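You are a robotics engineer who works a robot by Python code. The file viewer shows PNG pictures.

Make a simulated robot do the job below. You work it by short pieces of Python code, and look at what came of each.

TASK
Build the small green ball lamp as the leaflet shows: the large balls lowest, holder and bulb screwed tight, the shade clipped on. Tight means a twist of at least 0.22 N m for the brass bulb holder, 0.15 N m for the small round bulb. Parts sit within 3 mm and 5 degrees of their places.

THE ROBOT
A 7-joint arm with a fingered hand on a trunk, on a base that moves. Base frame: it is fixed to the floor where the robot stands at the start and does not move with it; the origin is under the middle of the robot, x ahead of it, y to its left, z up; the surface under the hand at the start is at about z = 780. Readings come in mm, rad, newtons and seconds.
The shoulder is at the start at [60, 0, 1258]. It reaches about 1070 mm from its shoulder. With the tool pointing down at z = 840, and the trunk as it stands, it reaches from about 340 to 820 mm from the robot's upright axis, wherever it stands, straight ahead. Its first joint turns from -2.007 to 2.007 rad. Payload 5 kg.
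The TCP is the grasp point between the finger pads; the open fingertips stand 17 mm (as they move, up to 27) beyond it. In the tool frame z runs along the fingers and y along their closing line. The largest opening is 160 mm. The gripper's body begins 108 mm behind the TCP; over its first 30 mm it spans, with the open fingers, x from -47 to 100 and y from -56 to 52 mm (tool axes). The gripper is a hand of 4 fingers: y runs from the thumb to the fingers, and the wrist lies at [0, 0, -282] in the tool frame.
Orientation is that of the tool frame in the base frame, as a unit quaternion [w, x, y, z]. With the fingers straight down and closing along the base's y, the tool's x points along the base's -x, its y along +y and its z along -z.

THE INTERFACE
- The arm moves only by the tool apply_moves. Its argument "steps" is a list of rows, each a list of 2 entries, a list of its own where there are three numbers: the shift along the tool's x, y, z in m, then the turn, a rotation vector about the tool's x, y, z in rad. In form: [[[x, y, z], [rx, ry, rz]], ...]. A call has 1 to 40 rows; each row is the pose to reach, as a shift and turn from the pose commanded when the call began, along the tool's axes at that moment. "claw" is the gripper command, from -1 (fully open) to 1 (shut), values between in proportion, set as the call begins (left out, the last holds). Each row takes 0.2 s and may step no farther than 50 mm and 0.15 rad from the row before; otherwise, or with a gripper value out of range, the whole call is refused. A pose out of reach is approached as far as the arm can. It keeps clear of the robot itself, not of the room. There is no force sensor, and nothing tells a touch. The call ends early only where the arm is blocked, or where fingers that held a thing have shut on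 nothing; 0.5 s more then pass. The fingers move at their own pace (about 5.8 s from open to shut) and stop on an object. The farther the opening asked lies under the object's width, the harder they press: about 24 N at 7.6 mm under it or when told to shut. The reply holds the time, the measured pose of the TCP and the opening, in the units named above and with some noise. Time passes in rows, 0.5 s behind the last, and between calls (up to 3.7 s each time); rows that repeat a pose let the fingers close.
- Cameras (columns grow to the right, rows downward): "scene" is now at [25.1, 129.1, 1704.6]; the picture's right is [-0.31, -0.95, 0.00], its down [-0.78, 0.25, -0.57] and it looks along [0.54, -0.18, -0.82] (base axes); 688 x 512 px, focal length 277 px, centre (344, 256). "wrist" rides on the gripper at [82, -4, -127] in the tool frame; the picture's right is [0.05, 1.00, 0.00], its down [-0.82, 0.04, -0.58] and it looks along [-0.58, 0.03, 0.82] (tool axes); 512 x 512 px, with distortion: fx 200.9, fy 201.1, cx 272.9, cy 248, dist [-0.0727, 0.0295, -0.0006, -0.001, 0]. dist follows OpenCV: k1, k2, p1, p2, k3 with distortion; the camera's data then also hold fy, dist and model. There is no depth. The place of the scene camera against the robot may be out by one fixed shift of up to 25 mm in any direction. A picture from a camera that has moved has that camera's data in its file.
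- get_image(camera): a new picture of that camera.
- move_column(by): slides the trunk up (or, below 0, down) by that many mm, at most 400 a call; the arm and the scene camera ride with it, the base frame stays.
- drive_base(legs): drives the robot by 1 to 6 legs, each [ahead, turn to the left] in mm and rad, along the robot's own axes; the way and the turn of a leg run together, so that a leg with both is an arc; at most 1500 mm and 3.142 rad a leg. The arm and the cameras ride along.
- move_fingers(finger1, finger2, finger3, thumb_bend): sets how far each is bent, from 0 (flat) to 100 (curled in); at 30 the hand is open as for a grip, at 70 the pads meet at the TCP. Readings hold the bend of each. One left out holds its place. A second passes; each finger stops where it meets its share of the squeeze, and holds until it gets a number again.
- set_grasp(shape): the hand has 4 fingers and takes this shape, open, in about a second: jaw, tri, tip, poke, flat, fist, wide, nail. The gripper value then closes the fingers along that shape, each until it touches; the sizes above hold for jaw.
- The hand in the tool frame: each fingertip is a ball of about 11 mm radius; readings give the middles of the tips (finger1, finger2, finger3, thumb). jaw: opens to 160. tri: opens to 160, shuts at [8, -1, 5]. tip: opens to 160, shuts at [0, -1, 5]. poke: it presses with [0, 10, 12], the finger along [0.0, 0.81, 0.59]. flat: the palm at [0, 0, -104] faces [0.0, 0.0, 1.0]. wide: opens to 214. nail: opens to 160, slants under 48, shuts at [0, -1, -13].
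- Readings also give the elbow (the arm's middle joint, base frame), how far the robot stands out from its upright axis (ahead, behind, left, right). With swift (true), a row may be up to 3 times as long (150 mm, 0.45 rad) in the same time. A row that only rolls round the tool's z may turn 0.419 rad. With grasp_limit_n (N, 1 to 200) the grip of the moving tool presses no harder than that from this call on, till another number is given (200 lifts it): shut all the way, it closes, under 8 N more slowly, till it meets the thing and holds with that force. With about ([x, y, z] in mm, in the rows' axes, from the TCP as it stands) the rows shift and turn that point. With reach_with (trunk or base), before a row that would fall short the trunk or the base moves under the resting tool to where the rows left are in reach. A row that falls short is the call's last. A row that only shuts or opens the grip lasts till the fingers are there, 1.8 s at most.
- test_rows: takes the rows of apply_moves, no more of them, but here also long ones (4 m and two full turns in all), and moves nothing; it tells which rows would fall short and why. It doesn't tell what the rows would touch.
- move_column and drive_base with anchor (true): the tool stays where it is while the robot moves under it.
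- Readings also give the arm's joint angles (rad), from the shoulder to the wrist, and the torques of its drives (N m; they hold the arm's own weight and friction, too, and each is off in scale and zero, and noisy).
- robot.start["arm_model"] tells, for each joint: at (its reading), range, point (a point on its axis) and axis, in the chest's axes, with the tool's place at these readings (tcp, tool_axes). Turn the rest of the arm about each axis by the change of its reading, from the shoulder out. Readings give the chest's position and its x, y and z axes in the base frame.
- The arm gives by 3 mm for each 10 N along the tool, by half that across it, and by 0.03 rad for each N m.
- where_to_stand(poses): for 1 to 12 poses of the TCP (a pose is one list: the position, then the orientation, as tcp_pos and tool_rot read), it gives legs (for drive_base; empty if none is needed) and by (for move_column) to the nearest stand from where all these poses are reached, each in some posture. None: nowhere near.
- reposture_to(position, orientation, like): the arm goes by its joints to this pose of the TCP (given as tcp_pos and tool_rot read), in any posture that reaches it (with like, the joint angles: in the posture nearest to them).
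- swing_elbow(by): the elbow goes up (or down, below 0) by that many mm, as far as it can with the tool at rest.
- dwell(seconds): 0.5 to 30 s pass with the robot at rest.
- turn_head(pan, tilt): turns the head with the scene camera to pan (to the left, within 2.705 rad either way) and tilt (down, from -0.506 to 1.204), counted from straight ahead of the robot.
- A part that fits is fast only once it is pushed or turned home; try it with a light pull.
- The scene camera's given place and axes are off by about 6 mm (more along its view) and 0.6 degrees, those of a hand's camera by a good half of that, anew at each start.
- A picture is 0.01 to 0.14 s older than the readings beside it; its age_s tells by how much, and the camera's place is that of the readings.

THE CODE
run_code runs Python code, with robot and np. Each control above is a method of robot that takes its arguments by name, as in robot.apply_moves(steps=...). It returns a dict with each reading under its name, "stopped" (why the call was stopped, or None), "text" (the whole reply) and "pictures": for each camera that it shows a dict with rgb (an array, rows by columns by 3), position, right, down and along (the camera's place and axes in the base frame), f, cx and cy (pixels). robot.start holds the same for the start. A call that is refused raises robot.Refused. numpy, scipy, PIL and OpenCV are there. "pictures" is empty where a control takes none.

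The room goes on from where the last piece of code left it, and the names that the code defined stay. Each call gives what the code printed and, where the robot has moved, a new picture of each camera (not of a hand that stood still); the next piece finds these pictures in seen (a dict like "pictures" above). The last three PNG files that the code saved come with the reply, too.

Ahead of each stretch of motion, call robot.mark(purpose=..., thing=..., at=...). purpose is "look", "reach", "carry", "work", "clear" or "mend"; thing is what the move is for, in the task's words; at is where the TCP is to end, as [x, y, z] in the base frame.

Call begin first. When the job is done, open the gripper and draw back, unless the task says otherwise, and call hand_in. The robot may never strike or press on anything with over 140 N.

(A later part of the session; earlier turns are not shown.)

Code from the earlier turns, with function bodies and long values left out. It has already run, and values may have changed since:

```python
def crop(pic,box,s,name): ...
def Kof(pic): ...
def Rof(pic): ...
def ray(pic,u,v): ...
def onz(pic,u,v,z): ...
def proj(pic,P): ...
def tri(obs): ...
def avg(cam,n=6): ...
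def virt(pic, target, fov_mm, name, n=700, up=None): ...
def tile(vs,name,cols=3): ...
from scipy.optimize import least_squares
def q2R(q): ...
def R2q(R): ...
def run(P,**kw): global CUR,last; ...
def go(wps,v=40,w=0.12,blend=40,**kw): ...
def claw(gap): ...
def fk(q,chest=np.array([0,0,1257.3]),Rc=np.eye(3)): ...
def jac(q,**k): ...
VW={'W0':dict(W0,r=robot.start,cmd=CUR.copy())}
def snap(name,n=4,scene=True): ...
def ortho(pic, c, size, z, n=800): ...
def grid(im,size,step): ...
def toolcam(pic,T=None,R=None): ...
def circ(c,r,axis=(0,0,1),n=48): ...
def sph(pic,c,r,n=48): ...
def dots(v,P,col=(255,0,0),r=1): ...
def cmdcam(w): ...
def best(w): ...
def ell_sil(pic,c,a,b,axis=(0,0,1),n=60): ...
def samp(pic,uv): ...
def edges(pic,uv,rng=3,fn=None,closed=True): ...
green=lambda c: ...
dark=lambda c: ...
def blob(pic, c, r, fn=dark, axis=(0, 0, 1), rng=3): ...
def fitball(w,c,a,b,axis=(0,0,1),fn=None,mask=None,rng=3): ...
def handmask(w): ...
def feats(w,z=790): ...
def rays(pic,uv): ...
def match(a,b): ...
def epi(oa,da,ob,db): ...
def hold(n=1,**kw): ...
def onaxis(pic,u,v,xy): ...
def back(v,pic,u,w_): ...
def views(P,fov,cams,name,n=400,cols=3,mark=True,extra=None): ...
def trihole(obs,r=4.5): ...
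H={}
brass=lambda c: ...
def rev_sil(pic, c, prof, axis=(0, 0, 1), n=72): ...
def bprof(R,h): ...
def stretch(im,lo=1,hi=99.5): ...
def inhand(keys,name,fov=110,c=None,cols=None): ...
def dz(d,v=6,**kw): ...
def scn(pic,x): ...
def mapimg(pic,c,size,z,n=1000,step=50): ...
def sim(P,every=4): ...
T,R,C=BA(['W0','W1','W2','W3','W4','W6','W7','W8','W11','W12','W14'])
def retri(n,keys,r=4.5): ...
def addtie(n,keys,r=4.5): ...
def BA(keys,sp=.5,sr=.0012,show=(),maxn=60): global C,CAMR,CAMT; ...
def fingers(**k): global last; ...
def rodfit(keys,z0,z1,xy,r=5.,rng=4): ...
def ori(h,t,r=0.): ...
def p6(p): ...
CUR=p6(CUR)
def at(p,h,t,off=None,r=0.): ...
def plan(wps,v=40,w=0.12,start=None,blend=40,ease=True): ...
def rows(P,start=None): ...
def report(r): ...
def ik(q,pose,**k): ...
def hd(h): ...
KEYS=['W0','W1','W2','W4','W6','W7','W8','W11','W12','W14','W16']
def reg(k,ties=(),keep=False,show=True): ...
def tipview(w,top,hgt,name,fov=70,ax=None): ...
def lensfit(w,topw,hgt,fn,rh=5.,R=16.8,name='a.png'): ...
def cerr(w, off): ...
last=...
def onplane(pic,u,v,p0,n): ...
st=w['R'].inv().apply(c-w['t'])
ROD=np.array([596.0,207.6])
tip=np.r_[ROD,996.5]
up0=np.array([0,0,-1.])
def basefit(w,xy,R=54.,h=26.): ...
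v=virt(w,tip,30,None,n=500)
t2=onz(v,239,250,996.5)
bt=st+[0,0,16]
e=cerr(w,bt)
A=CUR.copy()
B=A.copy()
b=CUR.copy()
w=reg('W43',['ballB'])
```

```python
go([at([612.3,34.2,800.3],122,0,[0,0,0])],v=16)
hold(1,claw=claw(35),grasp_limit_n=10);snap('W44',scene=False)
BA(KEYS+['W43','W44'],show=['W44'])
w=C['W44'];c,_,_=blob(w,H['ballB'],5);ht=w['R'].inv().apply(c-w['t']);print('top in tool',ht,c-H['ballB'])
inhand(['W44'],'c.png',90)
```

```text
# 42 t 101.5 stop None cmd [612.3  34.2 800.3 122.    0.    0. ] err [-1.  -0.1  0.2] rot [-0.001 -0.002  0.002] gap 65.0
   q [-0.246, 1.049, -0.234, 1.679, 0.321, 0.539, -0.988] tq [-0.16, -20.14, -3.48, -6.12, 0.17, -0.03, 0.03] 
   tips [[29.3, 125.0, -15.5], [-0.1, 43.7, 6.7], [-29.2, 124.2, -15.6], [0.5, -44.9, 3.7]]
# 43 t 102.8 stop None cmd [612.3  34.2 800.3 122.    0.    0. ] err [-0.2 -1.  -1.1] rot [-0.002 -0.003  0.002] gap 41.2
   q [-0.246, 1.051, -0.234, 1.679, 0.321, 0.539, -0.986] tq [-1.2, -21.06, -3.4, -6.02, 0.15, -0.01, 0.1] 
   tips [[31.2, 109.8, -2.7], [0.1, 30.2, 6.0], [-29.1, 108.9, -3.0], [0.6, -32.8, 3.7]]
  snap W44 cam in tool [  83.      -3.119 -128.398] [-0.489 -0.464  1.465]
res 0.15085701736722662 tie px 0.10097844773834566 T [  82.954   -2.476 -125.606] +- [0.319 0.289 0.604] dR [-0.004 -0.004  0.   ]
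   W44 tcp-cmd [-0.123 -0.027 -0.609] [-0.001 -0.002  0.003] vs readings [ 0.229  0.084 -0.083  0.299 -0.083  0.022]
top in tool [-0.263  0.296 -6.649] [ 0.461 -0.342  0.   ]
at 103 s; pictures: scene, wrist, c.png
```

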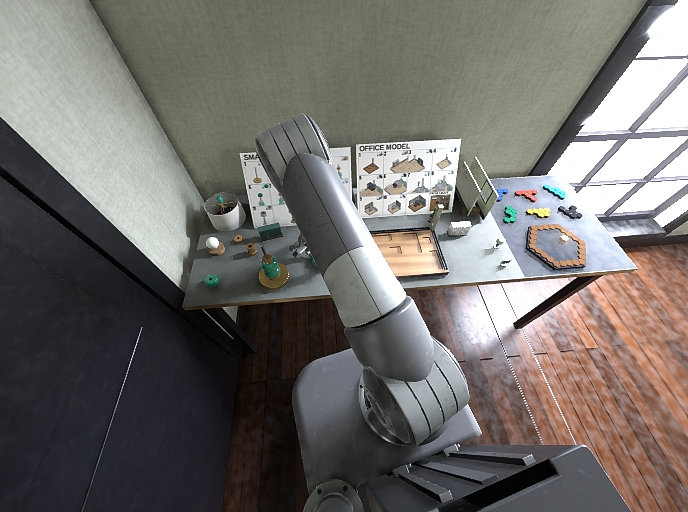

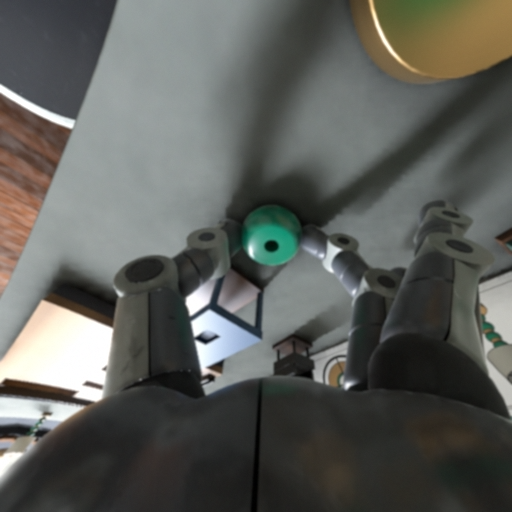

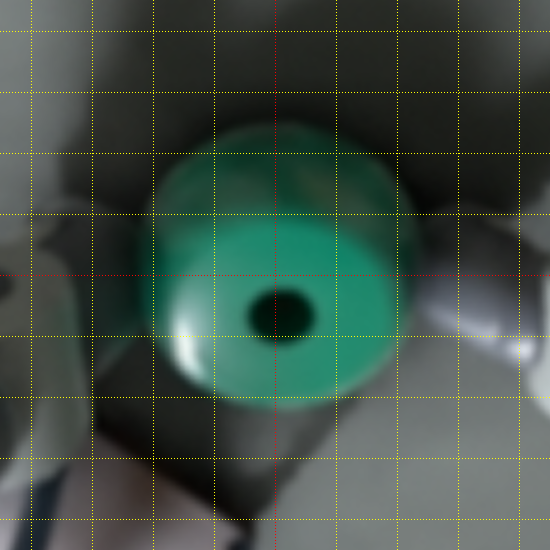

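```python
robot.mark(purpose='carry',thing='first small green ball',at=[596,207,931])
ROD=np.array([596.4,207.6]);tip=np.r_[ROD,996.5]
go([at([610,50,960],122,0,ht),at([602,150,1050],122,0,ht),at(np.r_[ROD,1036],122,0,ht)],v=38,blend=50);snap('W45',scene=False)
def hover(k,top,hgt,ties,prev):
    global ROD,tip
    for kk in(prev,k): print(kk,blob(toolcam(VW[kk]),top,5,dark,up0))
    w=reg(k,ties);x,n,e=basefit(w,ROD);print('base',x,n,e)
    bt=top+[0,0,hgt];bw=w['t']+w['R'].apply(bt);print('bottom',bw,'to axis',x[:2]-bw[:2])
    v=virt(w,np.r_[x[:2],970],110,None,n=660,up=w['R'].apply([1,0,0]));dots(v,np.array([[*x[:2],z] for z in range(900,1040,10)]),(255,255,0));dots(v,rev_sil(v,[x[0],x[1],779],bprof(x[2],26))[0]);tile([v],'a.png',1)
    return x[:2],bw
ax_,bw=hover('W45',ht,27,['holder','sp3'],'W44')
```

```text
# 44 t 105.5 stop None cmd [ 596.01   207.666 1029.351  122.       0.       0.   ] err [0.49  1.434 0.249] rot [-0.002 -0.003  0.002] gap 41.1
   q [-0.674, 0.663, -0.405, 1.686, 0.054, 1.0, -0.695] tq [-1.21, -20.69, -4.1, -8.68, 0.18, -0.08, -0.08] 
   tips [[30.0, 96.0, 4.3], [0.1, 30.2, 6.0], [-29.6, 96.9, 4.0], [0.6, -32.8, 3.7]]
  snap W45 cam in tool [  81.14    -4.29  -127.393] [-0.49  -0.467  1.464]
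W44 (array([-0.26 ,  0.3  , -6.649]), np.float64(5.038951093068055), np.float64(0.01027547819152019))
W45 (array([-0.103,  0.319, -6.649]), np.float64(5.0300696726598755), np.float64(0.0793051500087473))
res 0.14122288996723004 tie px 0.10936873833533467 T [  83.203   -2.453 -125.836] +- [0.34  0.289 0.615] dR [-0.004 -0.005  0.   ]
   W45 tcp-cmd [0.57  0.922 0.292] [-0.004 -0.002  0.003] vs readings [-0.783 -0.397 -0.578 -0.593  0.955 -0.49 ]
base [596.987 207.959  54.502] 58 0.25081196038269504
bottom [ 597.013  208.446 1009.293] to axis [-0.026 -0.487]
at 105 s; pictures: scene, wrist, a.png
```

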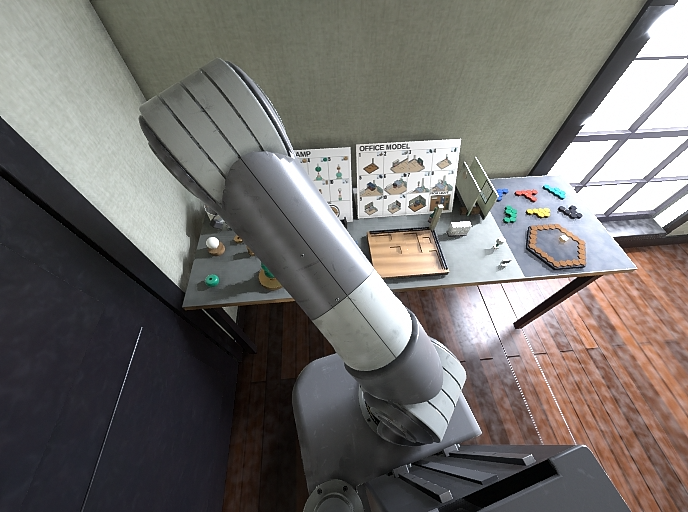

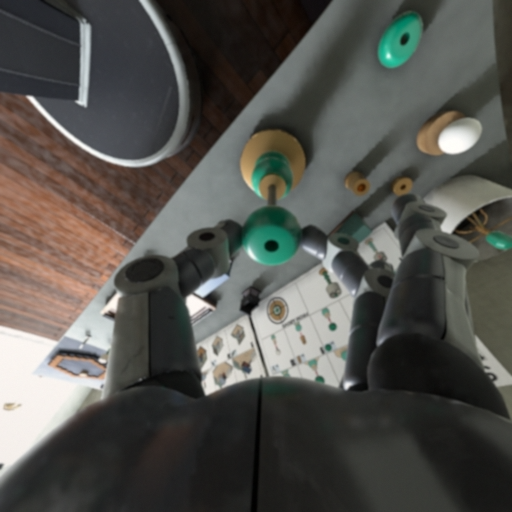

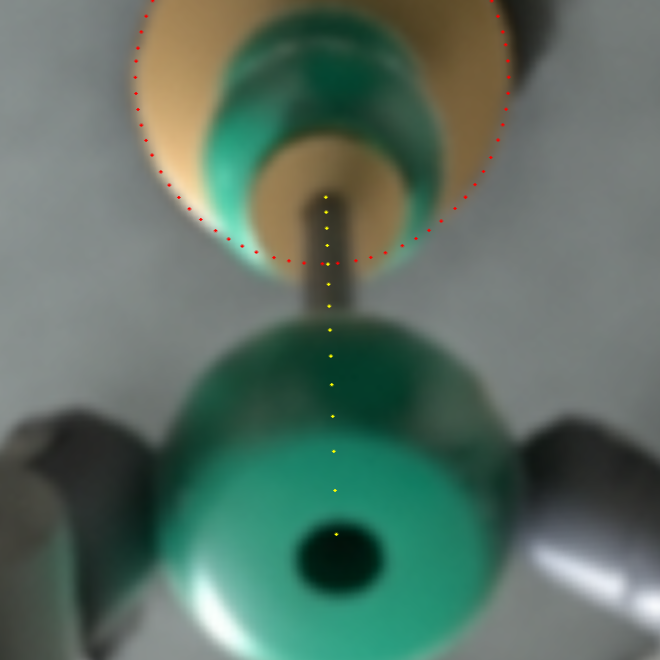

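```python
def thread(k,top,bw,axis,zseat,gap):
    A=CUR.copy();A[:2]+=axis-bw[:2];A[2]-=bw[2]-1002;B=A.copy();B[2]-=13
    run(np.vstack([plan([A],v=8,ease=False),plan([B],v=4,start=A)]));snap(k+'a',scene=False)
    c,r_,e=blob(toolcam(VW[k+'a']),top,5,dark,up0);print('shift',c-top,r_,e)
    if np.linalg.norm(c-top)>1.3 or last['tcp_pos'][2]-CUR[2]>2.6:
        inhand([k+'a'],'c.png',90);return False
    D=CUR.copy();D[2]-=14;E=CUR.copy();E[2]-=989-zseat
    run(np.vstack([plan([D],v=7,ease=False),plan([E],v=16,start=D)]));snap(k+'b',scene=False)
    return True
if thread('W46',ht,bw,ax_-[.2,0],911,60):
    robot.mark(purpose='clear',thing='first small green ball',at=[600,210,1030])
    hold(1,claw=claw(58));snap('W47',scene=False);inhand(['W46a','W46b','W47'],'c.png',110)
```

```text
# 45 t 107.0 stop None cmd [ 595.784  207.179 1009.058  122.       0.       0.   ] err [1.416 0.521 0.842] rot [-0.002 -0.003  0.002] gap 41.1
   q [-0.661, 0.693, -0.389, 1.695, 0.082, 0.955, -0.693] tq [-0.53, -19.83, -4.12, -8.3, 0.12, -0.12, 0.04] 
   tips [[30.0, 96.0, 4.3], [0.1, 30.2, 6.0], [-29.6, 96.9, 4.0], [0.6, -32.8, 3.7]]
  snap W46a cam in tool [  82.711   -4.723 -126.9  ] [-0.488 -0.465  1.464]
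shift [0.28  0.033 0.   ] 5.078791537750458 0.016492885666696107
# 46 t 108.9 stop None cmd [595.784 207.179 931.058 122.      0.      0.   ] err [-0.884 -0.579  0.942] rot [-0.001 -0.002  0.002] gap 41.2
   q [-0.616, 0.824, -0.328, 1.691, 0.168, 0.803, -0.679] tq [-0.29, -20.8, -3.43, -6.95, -0.01, -0.1, 0.04] 
   tips [[30.0, 96.0, 4.3], [0.1, 31.3, 6.0], [-29.6, 96.9, 4.0], [0.6, -32.8, 3.7]]
  snap W46b cam in tool [  82.453   -3.14  -127.048] [-0.493 -0.467  1.465]
# 47 t 110.4 stop None cmd [595.784 207.179 931.058 122.      0.      0.   ] err [-0.884 -0.779  1.142] rot [-0.002 -0.003  0.002] gap 57.6
   q [-0.616, 0.822, -0.328, 1.693, 0.169, 0.799, -0.679] tq [-0.83, -20.02, -3.69, -7.82, 0.19, 0.12, 0.14] 
   tips [[30.1, 123.9, -14.8], [-0.1, 39.2, 6.2], [-29.7, 123.9, -15.0], [0.4, -41.7, 4.0]]
  snap W47 cam in tool [  82.336   -3.186 -127.195] [-0.492 -0.466  1.465]
at 110 s; pictures: scene, wrist, c.png
```

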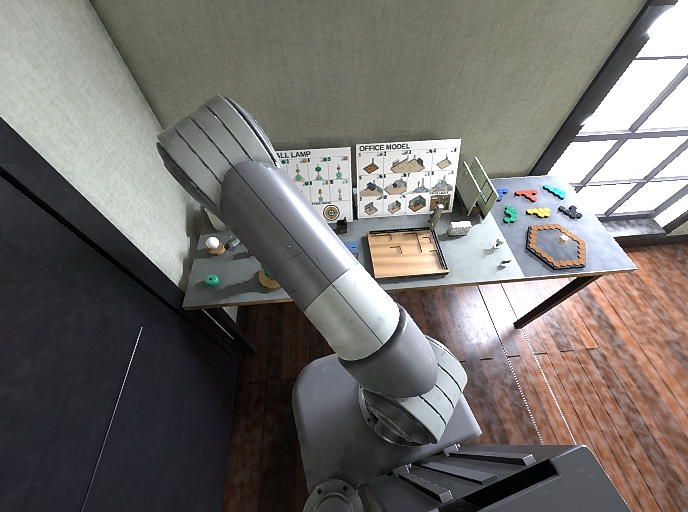

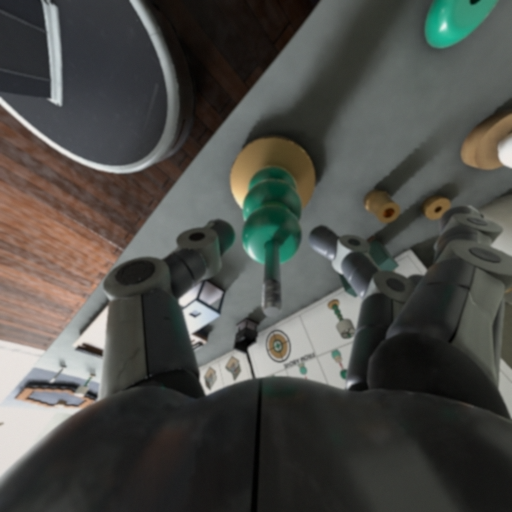

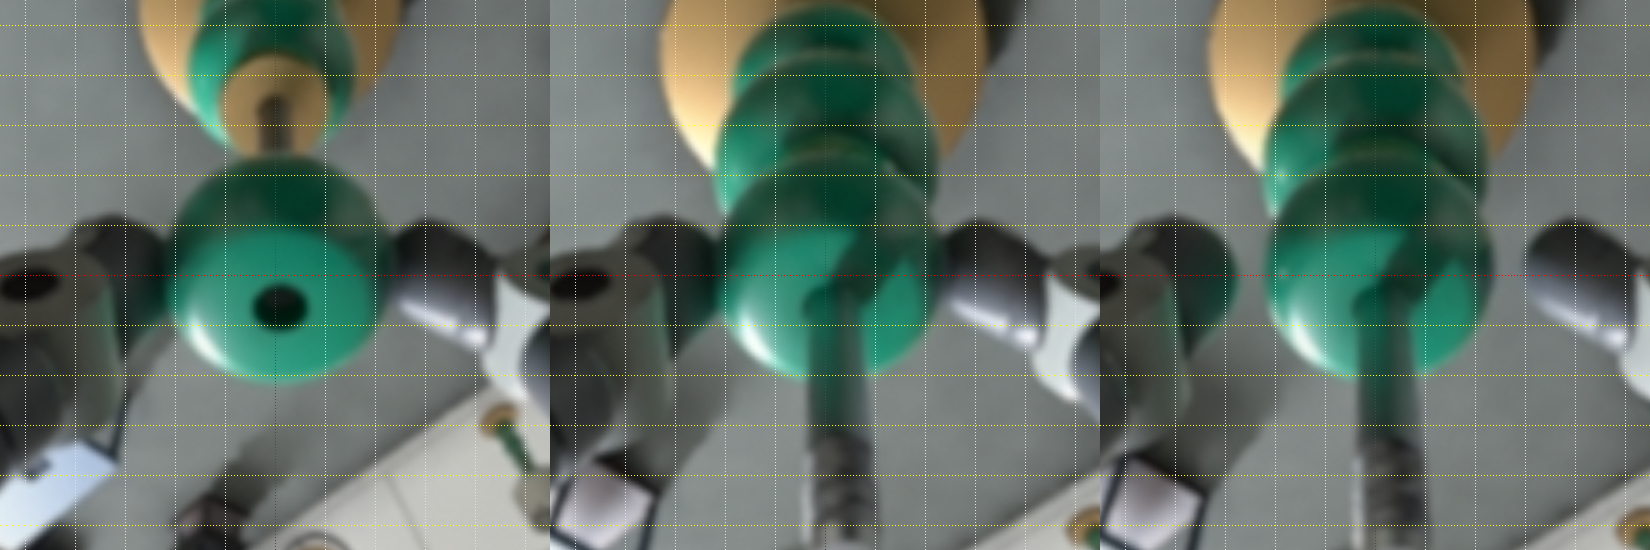

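```python
hub,e=tri([(C['W6'],308,39.5),(C['W7'],402,107),(C['W8'],407,119),(C['W11'],426,104),(C['W24'],391,93.5)]);print('hub',hub,e)
bulb,e=tri([(C['W6'],242,76),(C['W7'],316,123),(C['W8'],318.5,134.5),(C['W24'],304.5,110),(C['W32'],435,185),(C['W39'],447,135)]);print('bulb',bulb,e)
def shade_model(v,c=None):
    c=hub if c is None else c
    return np.vstack([circ([c[0],c[1],779.5],72),circ([c[0],c[1],c[2]],68),circ([c[0],c[1],c[2]+12],10,n=16),circ([c[0],c[1],c[2]+35],10,n=16)])
views(hub-[0,0,25],230,[C['W6'],C['W11'],C['W24'],C['W39']],'a.png',650,2,extra=shade_model)
views(bulb-[0,0,15],120,[C['W6'],C['W28'],C['W32'],C['W39']],'b.png',500,2,extra=lambda v:np.vstack([sph(v,bulb,22.5),circ([*bulb[:2],779.5],30),circ([*bulb[:2],803],30)]))
```

```text
hub [961.882 355.431 860.45 ] [0.5, 2.26, 0.32, 0.87, 1.28]
bulb [793.664 409.766 826.448] [0.24, 0.53, 1.01, 0.51, 0.61, 0.72]
at 110 s; pictures: a.png, b.png
```

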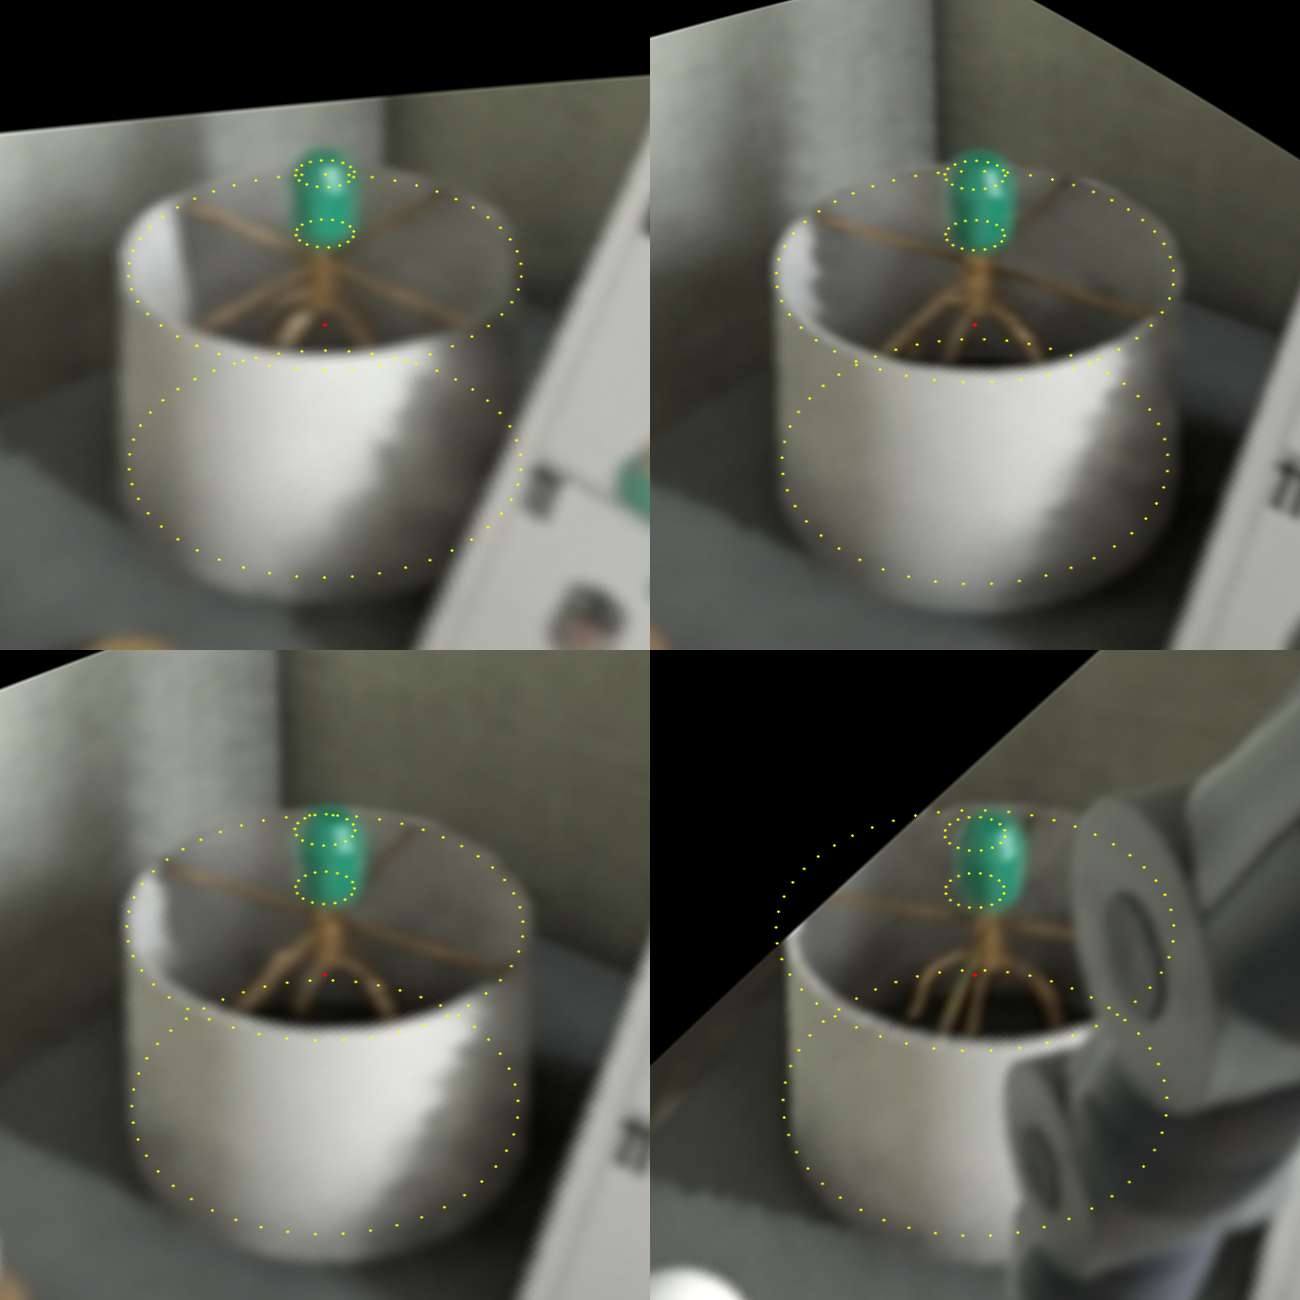

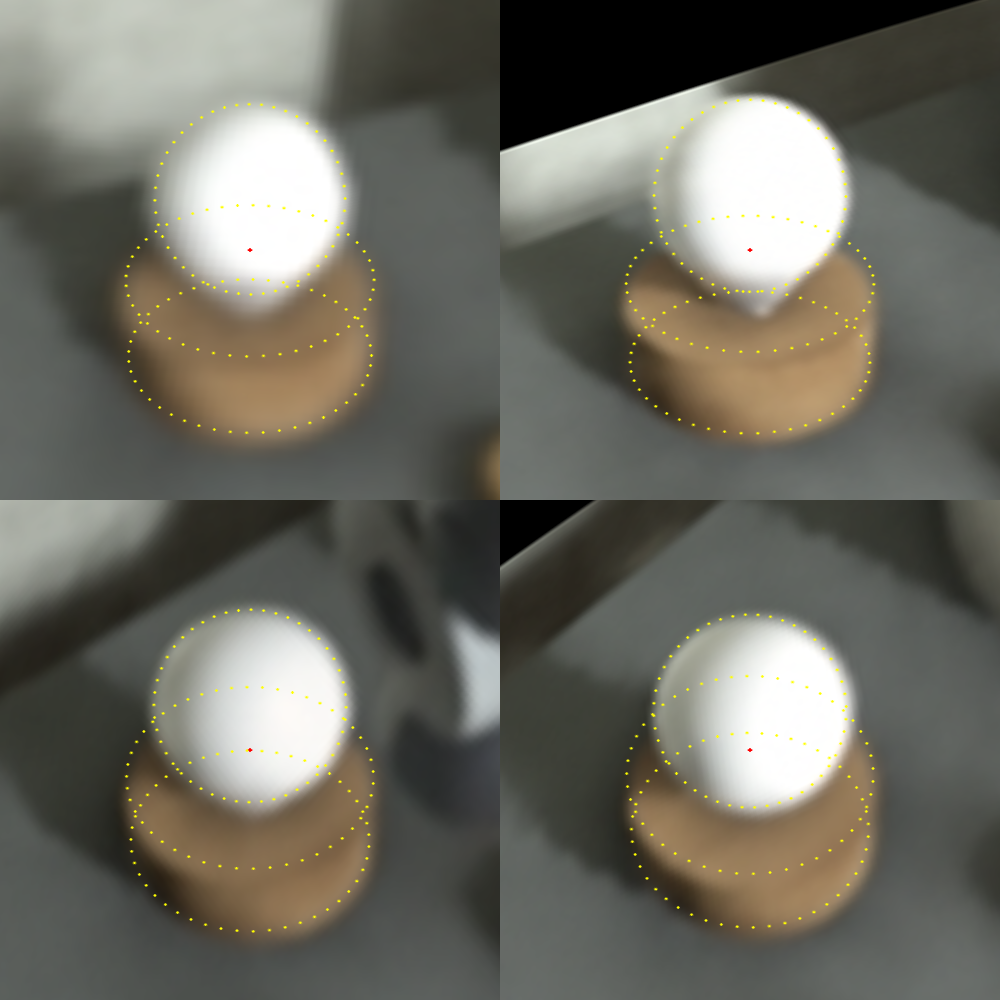

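```python
vs=views(hub-[0,0,25],230,[C['W6'],C['W11'],C['W24'],C['W39']],None,650,2)
hub,e=tri([(vs[0],323,264),(vs[1],977-650,266),(vs[2],329,918-650),(vs[3],990-650,920-650)]);print(hub,e)
fin,e=tri([(vs[0],326,200),(vs[1],980-650,201),(vs[2],333,855-650),(vs[3],992-650,861-650)]);print('finial',fin,e)
def seg(a,b,r,n=5): return [np.r_[np.array(a)+(np.array(b)-np.array(a))*t,r] for t in np.linspace(0,1,n)]
def handpts(gap,outer=(122,-13)):
    g=gap/2;P=[]
    P+=seg([0,-g-13,4],[0,-g-22,-17],14)+seg([0,-g-22,-17],[0,-55-g*.45,-55],15)+seg([0,-55-g*.45,-55],[0,-45,-110],19)
    P+=seg([0,g+11,6],[0,g+32,-8],12)+seg([0,g+32,-8],[0,50+g*.5,-45],13)+seg([0,50+g*.5,-45],[0,45,-100],14)
    for x in(30,-30):
        for o in([outer,(95,4)] if outer else [(g+11,6)]):
            P+=seg([x,o[0],o[1]],[x,o[0]-15 if outer else 50+g*.5,-45],13)+seg([x,o[0]-15 if outer else 50+g*.5,-45],[x,45,-100],15)
    P+=seg([0,0,-150],[0,0,-280],62)+[np.array([82,-4,-130,22])]
    return np.array(P)
OB={'shade':(hub[0],hub[1],73,875),'bulb':(793,409,24,851),'stand':(793,409,31,802),'holder':(735.2,271.5,17,826),'ballC':(643,430,24,807),'lamp':(596,207,30,997)}
def clearance(pose,gap,outer=(122,-13),skip=()):
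    Hp=handpts(gap,outer);X=pose[:3]+ori(*pose[3:]).apply(Hp[:,:3]);r=Hp[:,3];o={}
    for n,(x,y,R,zt) in OB.items():
        if n in skip: continue
        dr=np.hypot(X[:,0]-x,X[:,1]-y)-R;dz_=X[:,2]-zt;o[n]=(np.hypot(np.maximum(dr,0),np.maximum(dz_,0))+np.minimum(np.maximum(dr,dz_),0)-r).min()
    d=np.maximum(np.maximum(np.array([782,141,0])-X,X-np.array([813,236,839])),0);o['cab']=(np.linalg.norm(d,axis=1)-r).min()
    u=X@hd(-12.16);w_=X@hd(77.84);dn=abs(782+.587*(X[:,2]-780)-u)/1.16;o['leaf']=(np.sqrt(dn**2+np.maximum(w_-430,0)**2+np.maximum(X[:,2]-1040,0)**2)-r).min()
    o['wall']=(688-w_-r).min()
    return {k:round(float(v),1) for k,v in o.items()}
for outer in((122,-13),None):
    res=[]
    for h in range(-90,270,5):
        for t in(-10,0,10):
            c=clearance(at([815.1,318,793.2],h,t),48,outer);res.append((min(c.values()),h,t,c))
    res.sort(key=lambda x:-x[0])
    for r_ in res[:8]:print(outer,r_)
```

```text
[951.887 349.015 867.592] [0.61, 0.83, 0.39, 0.74]
finial [952.863 348.445 891.83 ] [0.51, 0.78, 0.62, 0.43]
(122, -13) (13.3, 245, -10, {'shade': 14.6, 'bulb': 17.7, 'stand': 13.3, 'holder': 16.8, 'ballC': 44.6, 'lamp': 116.1, 'cab': 51.3, 'leaf': 21.0, 'wall': 139.5})
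(122, -13) (9.1, 250, -10, {'shade': 9.1, 'bulb': 24.9, 'stand': 21.3, 'holder': 9.8, 'ballC': 43.8, 'lamp': 108.4, 'cab': 50.9, 'leaf': 23.9, 'wall': 149.6})
(122, -13) (5.3, 240, -10, {'shade': 20.2, 'bulb': 10.5, 'stand': 5.3, 'holder': 24.0, 'ballC': 47.7, 'lamp': 119.1, 'cab': 49.3, 'leaf': 19.2, 'wall': 129.8})
(122, -13) (5.3, 245, 0, {'shade': 5.3, 'bulb': 6.9, 'stand': 10.9, 'holder': 25.5, 'ballC': 44.0, 'lamp': 122.8, 'cab': 61.3, 'leaf': 27.7, 'wall': 136.0})
(122, -13) (3.2, 255, -10, {'shade': 3.9, 'bulb': 31.3, 'stand': 29.1, 'holder': 3.2, 'ballC': 45.4, 'lamp': 101.5, 'cab': 50.9, 'leaf': 27.7, 'wall': 158.4})
(122, -13) (0.6, 240, 0, {'shade': 10.4, 'bulb': 0.6, 'stand': 3.1, 'holder': 32.2, 'ballC': 47.9, 'lamp': 132.7, 'cab': 57.3, 'leaf': 24.2, 'wall': 126.4})
(122, -13) (0.4, 250, 0, {'shade': 0.4, 'bulb': 13.5, 'stand': 18.7, 'holder': 18.5, 'ballC': 42.4, 'lamp': 113.0, 'cab': 64.5, 'leaf': 31.9, 'wall': 143.4})
(122, -13) (-2.6, -10, 0, {'shade': 31.2, 'bulb': -0.1, 'stand': 12.5, 'holder': 17.9, 'ballC': 152.9, 'lamp': 125.3, 'cab': -2.6, 'leaf': 10.2, 'wall': 121.2})
None (7.1, 45, 10, {'shade': 10.6, 'bulb': 18.0, 'stand': 19.1, 'holder': 54.2, 'ballC': 104.9, 'lamp': 118.3, 'cab': 7.1, 'leaf': 14.1, 'wall': 133.4})
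None (5.7, -15, -10, {'shade': 14.9, 'bulb': 14.9, 'stand': 17.5, 'holder': 13.2, 'ballC': 155.9, 'lamp': 146.2, 'cab': 5.7, 'leaf': 16.3, 'wall': 121.7})
None (5.5, 50, 10, {'shade': 5.5, 'bulb': 23.7, 'stand': 22.1, 'holder': 51.7, 'ballC': 104.9, 'lamp': 119.7, 'cab': 12.3, 'leaf': 16.0, 'wall': 131.1})
None (5.3, -10, -10, {'shade': 14.9, 'bulb': 9.2, 'stand': 14.7, 'holder': 16.5, 'ballC': 156.1, 'lamp': 150.1, 'cab': 5.3, 'leaf': 15.6, 'wall': 120.8})
None (5.1, -15, 0, {'shade': 31.2, 'bulb': 5.1, 'stand': 15.0, 'holder': 7.0, 'ballC': 155.7, 'lamp': 138.5, 'cab': 5.8, 'leaf': 18.0, 'wall': 121.2})
None (5.1, 245, -10, {'shade': 14.6, 'bulb': 11.4, 'stand': 5.1, 'holder': 9.6, 'ballC': 108.9, 'lamp': 124.9, 'cab': 51.3, 'leaf': 21.0, 'wall': 155.6})
None (4.5, -20, -10, {'shade': 13.2, 'bulb': 20.6, 'stand': 20.4, 'holder': 10.4, 'ballC': 152.0, 'lamp': 142.8, 'cab': 4.5, 'leaf': 17.7, 'wall': 123.2})
None (4.5, 250, -10, {'shade': 9.1, 'bulb': 13.9, 'stand': 6.9, 'holder': 4.5, 'ballC': 107.8, 'lamp': 127.3, 'cab': 50.9, 'leaf': 23.9, 'wall': 158.2})
at 110 s; pictures: none, as the robot has not moved
```

```python
b=CUR.copy();b[2]=1050;b[3]=165
go([b],v=30,claw=claw(50))
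robot.mark(purpose='reach',thing='third brass spacer',at=[815,318,799])
r0=last
last=robot.drive_base(legs=[[240,0]]);print(last['text'])
```

```text
# 48 t 112.6 stop None cmd [ 595.784  207.179 1050.     165.       0.       0.   ] err [-0.784 -0.279 -1.2  ] rot [ 0.002 -0.002 -0.001] gap 49.0
   q [-0.522, 0.599, -0.202, 1.686, -0.12, 1.012, -1.321] tq [-1.09, -18.71, -2.59, -8.71, 0.16, 0.11, 0.07] 
   tips [[30.7, 124.2, -13.5], [-0.1, 34.9, 7.0], [-29.2, 125.1, -14.8], [-0.1, -36.6, 4.1]]
t: 114.4
tcp_pos: [835.4, 206.5, 1051.6]
tool_rot: [0.002, 0.133, 0.991, 0.001]
finger_gap: 49.0
shape: tip
bend: [1.0, 58.0, 1.0, 58.0]
fingertips: [[30.7, 124.2, -13.5], [-0.1, 34.9, 7.0], [-29.2, 125.1, -14.8], [-0.1, -36.6, 4.1]]
joint angles: [-0.522, 0.599, -0.202, 1.686, -0.12, 1.016, -1.319]
joint torques: [0.24, -18.66, -3.58, -8.39, 0.15, -0.06, 0.05]
elbow: [522.1, 118.2, 1556.0]
trunk travel left (down, up): [-867.0, 123.0]
robot x, y, heading: [242.9, 2.7, -0.004]
stands out: [671.0, 302.0, 353.0, 345.0]
chest position: [239.5, 0.6, 1258.4]
chest axes: [[1.0, -0.0014, 0.0011], [0.0014, 1.0, -0.0001], [-0.0011, 0.0001, 1.0]]
head pan, tilt: [-0.312, 0.965]
at 114 s; pictures: scene, wrist
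```

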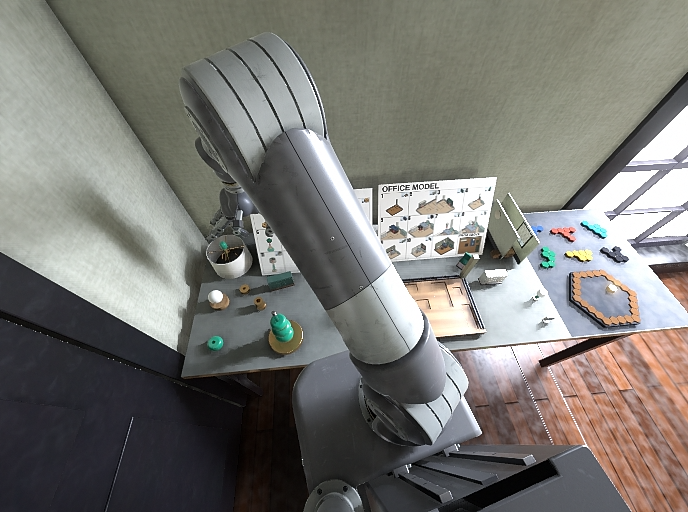

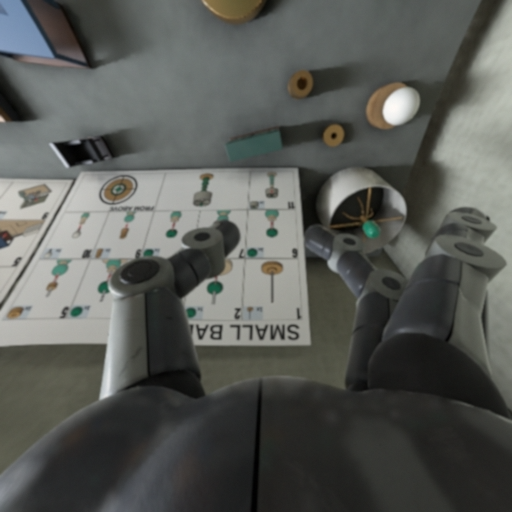

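```python
CUR=np.array([835.4,207.2,1050.7,165,0,0]);snap('W48')
w=reg('W48',['sp3','holder'],keep=True)
g=at([813,316,880],245,-8,[0,0,5]);m=g.copy();m[2]=960;m[3]=236
P=plan([m,g],v=30,w=.14);P2=plan([at([815,318,793.2],245,-8,[0,0,5])],start=g)
sim(np.vstack([P,P2]));t=robot.test_rows(steps=rows(np.vstack([P,P2])))['text'];print(t)
v=virt(w,hub-[0,0,15],190,'a.png',n=900)
if t.startswith('every'):
    run(P);print(last['text']);snap('W49');w=reg('W49',['sp3','holder'],keep=True);print(H['sp3'],cerr(w,[0,0,5]))
```

```text
snap W48 cam in tool [  81.979   -4.489 -127.416] [-0.493 -0.466  1.468]
res 0.16493156610280799 tie px 0.10749591500206698 T [  83.184   -2.592 -125.963] +- [0.346 0.284 0.642] dR [-0.004 -0.004  0.   ]
   W48 tcp-cmd [-0.025 -0.809  0.857] [ 0.002 -0.005 -0.006] vs readings [ 0.427 -0.572 -0.641  0.016 -0.284  0.206]
[ 834.556  211.221 1047.329  167.639   -0.297    0.   ] [-0.521  0.607 -0.19   1.685 -0.128  1.004 -1.351] 0.0
[ 825.277  255.449 1010.243  196.67    -3.568    0.   ] [-0.504  0.645 -0.06   1.723 -0.177  0.831 -1.654] 0.0
[815.336 302.832 965.714 228.346  -7.073   0.   ] [-0.426  0.723  0.113  1.734 -0.232  0.665 -2.031] 0.0
[812.706 315.369 884.951 245.     -8.      0.   ] [-0.366  0.896  0.194  1.687 -0.283  0.535 -2.235] 0.0
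[814.484 317.147 807.796 245.     -8.      0.   ] [-0.387  1.06   0.17   1.611 -0.275  0.432 -2.202] 0.0
[814.706 317.369 798.151 245.     -8.      0.   ] [-0.389  1.081  0.167  1.598 -0.274  0.421 -2.199] 0.0
every row is in reach
fingertips at the last pose, as now bent (base frame): [[691.0, 342.0, 808.0], [786.0, 333.0, 791.0], [716.0, 396.0, 817.0], [851.0, 302.0, 794.0]]
# 49 t 117.5 stop None cmd [812.706 315.369 884.951 245.     -8.      0.   ] err [ 2.794 -0.869  1.049] rot [ 0.002  0.003 -0.002] gap 49.1
   q [-0.361, 0.895, 0.199, 1.682, -0.291, 0.543, -2.229] tq [-0.35, -21.3, 0.98, -7.11, 0.26, -0.03, 0.17] 
   tips [[30.7, 124.2, -13.5], [-0.1, 34.9, 7.0], [-29.2, 125.1, -14.8], [-0.1, -36.6, 4.1]]
t: 117.5
tcp_pos: [815.5, 314.5, 886.0]
tool_rot: [0.058, -0.535, 0.842, 0.039]
finger_gap: 49.1
shape: tip
bend: [1.0, 57.0, 1.0, 58.0]
fingertips: [[30.7, 124.2, -13.5], [-0.1, 34.9, 7.0], [-29.2, 125.1, -14.8], [-0.1, -36.6, 4.1]]
joint angles: [-0.361, 0.895, 0.199, 1.682, -0.291, 0.543, -2.229]
joint torques: [-0.35, -21.3, 0.98, -7.11, 0.26, -0.03, 0.17]
elbow: [606.0, 121.9, 1471.5]
joints allow a turn about the tool's z of: [6.283, -1.222]
trunk travel left (down, up): [-867.0, 123.0]
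robot x, y, heading: [242.8, 2.7, -0.004]
stands out: [656.0, 302.0, 411.0, 345.0]
chest position: [240.4, 0.7, 1258.4]
chest axes: [[1.0, -0.0016, 0.0], [0.0016, 1.0, 0.0], [0.0, 0.0, 1.0]]
head pan, tilt: [-0.312, 0.965]
  snap W49 cam in tool [  80.781   -2.224 -127.211] [-0.49  -0.468  1.469]
res 0.16989885983431216 tie px 0.11023265719828787 T [  83.337   -2.667 -126.186] +- [0.281 0.236 0.546] dR [-0.004 -0.004  0.   ]
   W49 tcp-cmd [ 2.349 -0.208  0.775] [ 0.001  0.002 -0.004] vs readings [-0.131 -0.442 -1.086 -0.208 -0.141  0.389]
[815.059 318.141 795.445] [ 2.34  -0.203  0.775]
at 117 s; pictures: scene, wrist, a.png
```

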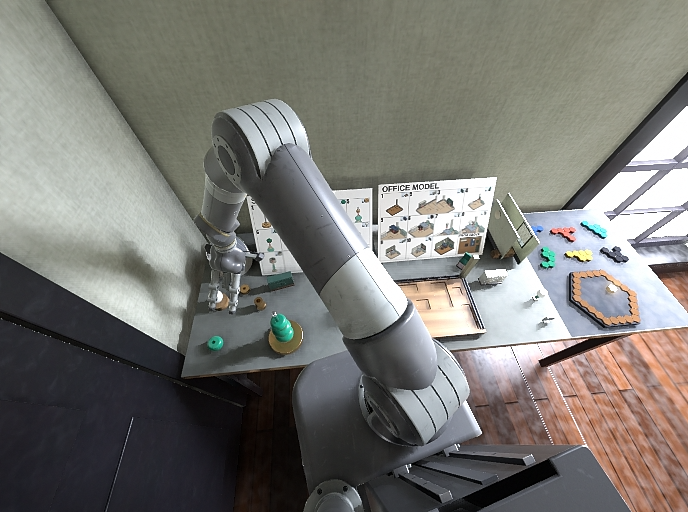

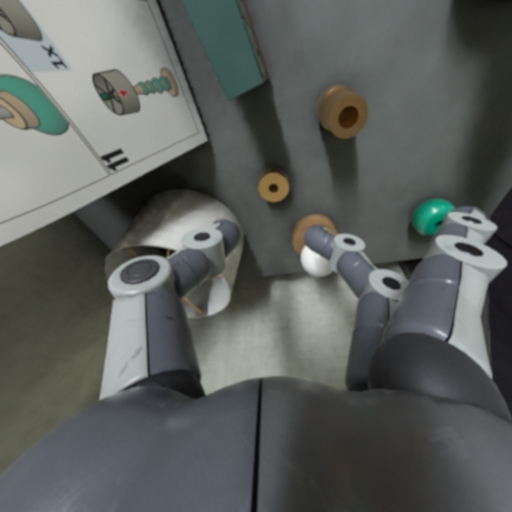

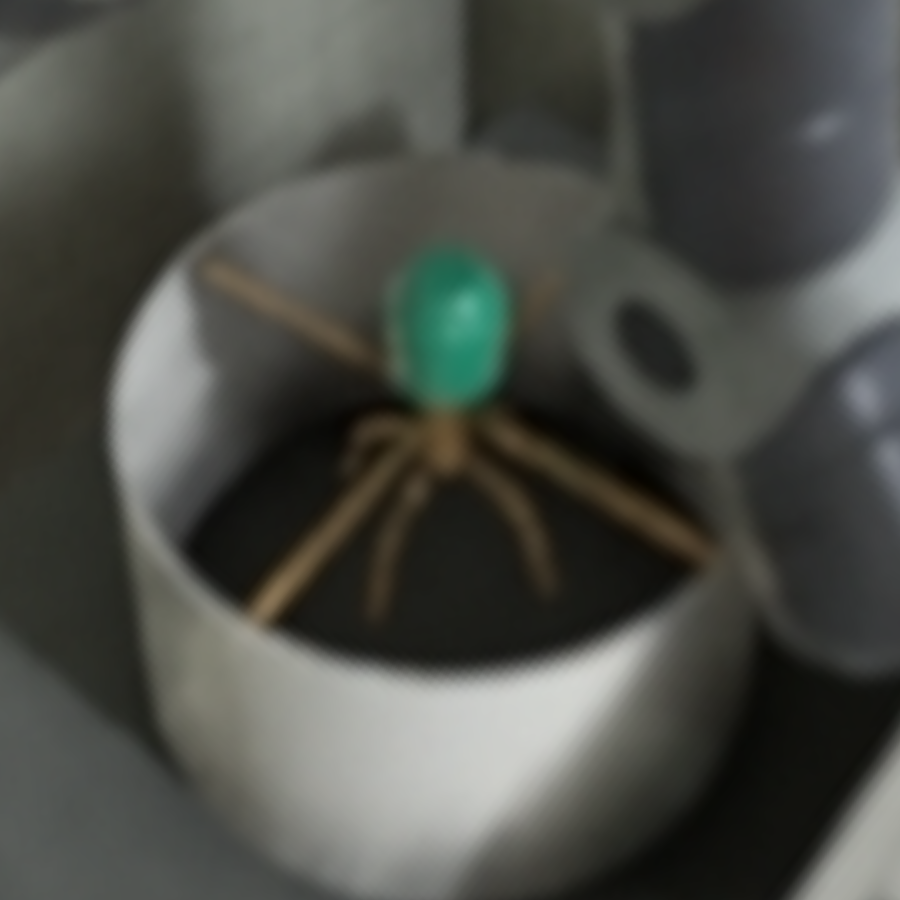

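```python
e=cerr(C['W49'],[0,0,5])
g=at(np.array([815.06,318.1,815])-e,245,-8,[0,0,5]);print(clearance(g,49))
go([g],v=16);snap('W50',scene=False);w=reg('W50',['sp3','holder']);e=cerr(w,[0,0,5]);print(e)
go([at(np.array([*H['sp3'][:2],793.3])-e,245,-8,[0,0,5])],v=8);snap('W51',scene=False)
```

```text
{'shade': 14.0, 'bulb': 19.9, 'stand': 19.9, 'holder': 27.0, 'ballC': 49.3, 'lamp': 116.5, 'cab': 57.3, 'leaf': 31.2, 'wall': 139.0}
# 50 t 119.3 stop None cmd [812.426 317.672 819.177 245.     -8.      0.   ] err [ 3.174 -0.672  0.323] rot [ 0.002  0.003 -0.004] gap 49.1
   q [-0.377, 1.033, 0.183, 1.627, -0.298, 0.447, -2.185] tq [-0.81, -21.99, 0.28, -5.44, 0.14, -0.09, 0.12] 
   tips [[30.7, 124.2, -13.5], [-0.1, 34.9, 7.0], [-29.2, 125.1, -14.8], [-0.1, -36.6, 4.1]]
  snap W50 cam in tool [  81.797   -2.49  -126.656] [-0.49  -0.466  1.468]
res 0.17153487843149345 tie px 0.10339533480621936 T [  83.544   -2.727 -126.412] +- [0.252 0.22  0.514] dR [-0.004 -0.004  0.   ]
   W50 tcp-cmd [ 2.199 -0.891 -0.055] [ 0.001  0.003 -0.005] vs readings [-0.128 -1.216 -0.731 -0.157  0.035 -0.159]
[ 2.188 -0.888 -0.055]
# 51 t 120.6 stop None cmd [812.523 318.561 798.307 245.     -8.      0.   ] err [ 3.077 -0.461  0.593] rot [ 0.004  0.004 -0.004] gap 49.6
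   q [-0.38, 1.079, 0.18, 1.599, -0.302, 0.426, -2.175] tq [0.28, -21.5, -0.09, -6.34, 0.09, 0.04, -0.03] 
   tips [[30.7, 124.2, -13.5], [-0.7, 36.5, 6.0], [-29.2, 125.1, -14.8], [-0.1, -36.6, 4.1]]
  snap W51 cam in tool [  80.721   -2.974 -127.122] [-0.488 -0.468  1.466]
at 121 s; pictures: scene, wrist
```

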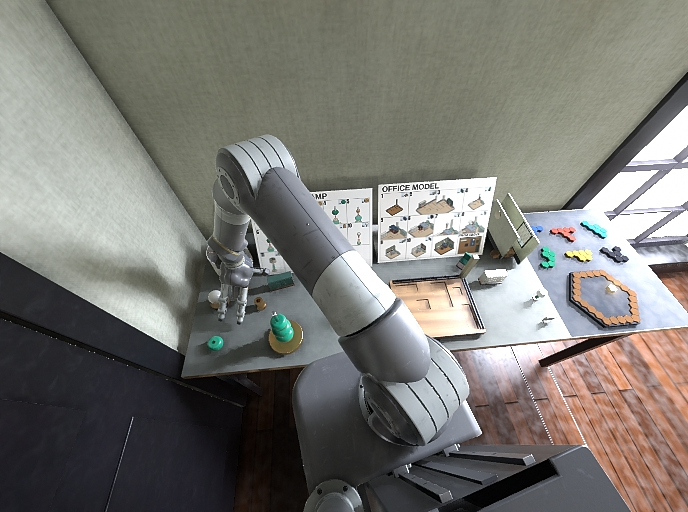

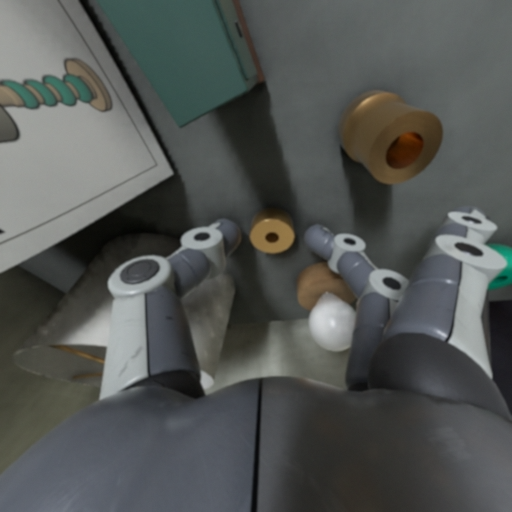

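```python
hold(1,claw=claw(24),grasp_limit_n=8);snap('W52',scene=False)
addtie('sp3',['W51']);addtie('holder',['W51','W52'],7);BA(KEYS+['W51','W52'],show=['W52'])
w=C['W52'];c,_,_=blob(w,H['sp3'],5);st=w['R'].inv().apply(c-w['t']);print('top in tool',st,c-H['sp3'])
up=ori(245,-8).inv().apply([0,0,1]);e=cerr(w,st)
b=CUR.copy();b[2]=960
P=plan([b,at(np.r_[ROD+[50,25],1040]-e,245,-8,st),at(np.r_[ROD,1026]-e,245,-8,st)],v=35,blend=60);P2=plan([at(np.r_[ROD,954],245,-8,st)],start=P[-1])
sim(np.vstack([P,P2]));t=robot.test_rows(steps=rows(np.vstack([P,P2])))['text'];print(t)
def hover(k,top,hgt,ties,prev,up=up0):
    for kk in(prev,k): print(kk,blob(toolcam(VW[kk]),top,5,dark,up))
    w=reg(k,ties);x,n,e=basefit(w,ROD);print('base',x,n,e)
    bt=top-up*hgt;bw=w['t']+w['R'].apply(bt);print('bottom',bw,'to axis',x[:2]-bw[:2])
    v=virt(w,np.r_[x[:2],970],130,None,n=780,up=w['R'].apply([1,0,0]));dots(v,np.array([[*x[:2],z] for z in range(900,1040,10)]),(255,255,0));dots(v,rev_sil(v,[x[0],x[1],779],bprof(x[2],26))[0]);tile([v],'a.png',1)
    return x[:2],bw
if t.startswith('every') and 29<last['finger_gap']<34:
    robot.mark(purpose='carry',thing='third brass spacer',at=[596,207,958])
    run(P);snap('W53');ax_,bw=hover('W53',st,16,[],'W52',up)
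```

```text
# 52 t 121.7 stop None cmd [812.523 318.561 798.307 245.     -8.      0.   ] err [3.177 0.039 1.493] rot [-0.001 -0.003 -0.007] gap 31.1
   q [-0.386, 1.077, 0.176, 1.6, -0.302, 0.422, -2.169] tq [-2.45, -21.31, 0.76, -5.36, 0.43, 0.2, 0.1] 
   tips [[30.3, 109.4, -2.2], [0.8, 24.1, 6.1], [-30.4, 113.3, -5.9], [-0.3, -28.2, 4.2]]
  snap W52 cam in tool [  82.816   -5.064 -127.795] [-0.491 -0.466  1.467]
res 0.17208517278333207 tie px 0.1412886478535848 T [  83.671   -2.776 -126.575] +- [0.238 0.212 0.503] dR [-0.004 -0.004  0.   ]
   W52 tcp-cmd [ 3.422 -0.784  1.355] [-0.001 -0.003 -0.006] vs readings [ 0.219 -1.421 -1.06  -0.09  -0.114  0.218]
top in tool [-0.144 -0.355  3.812] [ 1.695 -0.071  0.   ]
[812.523 318.561 809.726 245.     -8.      0.   ] [-0.382  1.053  0.181  1.62  -0.303  0.43  -2.175] 0.0
[807.366 315.966 934.676 245.     -8.      0.   ] [-0.345  0.791  0.228  1.729 -0.313  0.611 -2.234] 0.0
[ 709.769  266.854 1009.756  245.      -8.       0.   ] [-0.278  0.459  0.291  2.101 -0.247  0.563 -2.228] 0.0
[ 602.265  212.886 1031.173  245.      -8.       0.   ] [-0.192  0.19   0.381  2.448 -0.103  0.463 -2.274] 0.0
[595.221 207.272 969.529 245.     -8.      0.   ] [-0.28   0.355  0.287  2.484 -0.161  0.232 -2.122] 0.0
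[595.794 207.14  957.755 245.     -8.      0.   ] [-0.303  0.391  0.26   2.481 -0.167  0.193 -2.1  ] 0.0
every row is in reach
fingertips at the last pose, as now bent (base frame): [[485.0, 228.0, 956.0], [576.0, 219.0, 951.0], [506.0, 283.0, 967.0], [623.0, 196.0, 953.0]]
# 53 t 125.0 stop None cmd [ 592.357  207.932 1028.399  245.      -8.       0.   ] err [ 0.943  0.768 -2.699] rot [ 0.003 -0.003 -0.002] gap 29.7
   q [-0.171, 0.176, 0.407, 2.482, -0.094, 0.435, -2.26] tq [-1.03, -9.31, -0.82, -7.21, 0.09, 0.08, 0.04] 
   tips [[29.8, 94.6, 4.3], [0.8, 25.4, 6.6], [-29.9, 94.7, 3.8], [0.3, -26.8, 4.2]]
  snap W53 cam in tool [  82.738   -2.938 -127.068] [-0.49  -0.468  1.467]
W52 (array([-0.138, -0.353,  3.812]), np.float64(5.004799741243482), np.float64(0.003965773314947999))
W53 (array([0.272, 0.872, 3.754]), np.float64(5.043500467172948), np.float64(0.010660086524010782))
res 0.16818323812587982 tie px 0.10520472484814077 T [  83.467   -2.671 -126.446] +- [0.262 0.222 0.518] dR [-0.004 -0.005  0.   ]
   W53 tcp-cmd [ 0.428  0.346 -1.669] [ 0.002 -0.004 -0.004] vs readings [ 0.443 -0.927  1.342 -0.542 -0.751 -0.619]
base [595.996 208.059  54.454] 53 0.24692797881528952
bottom [ 593.482  208.781 1006.979] to axis [ 2.514 -0.722]
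at 125 s; pictures: scene, wrist, a.png
```

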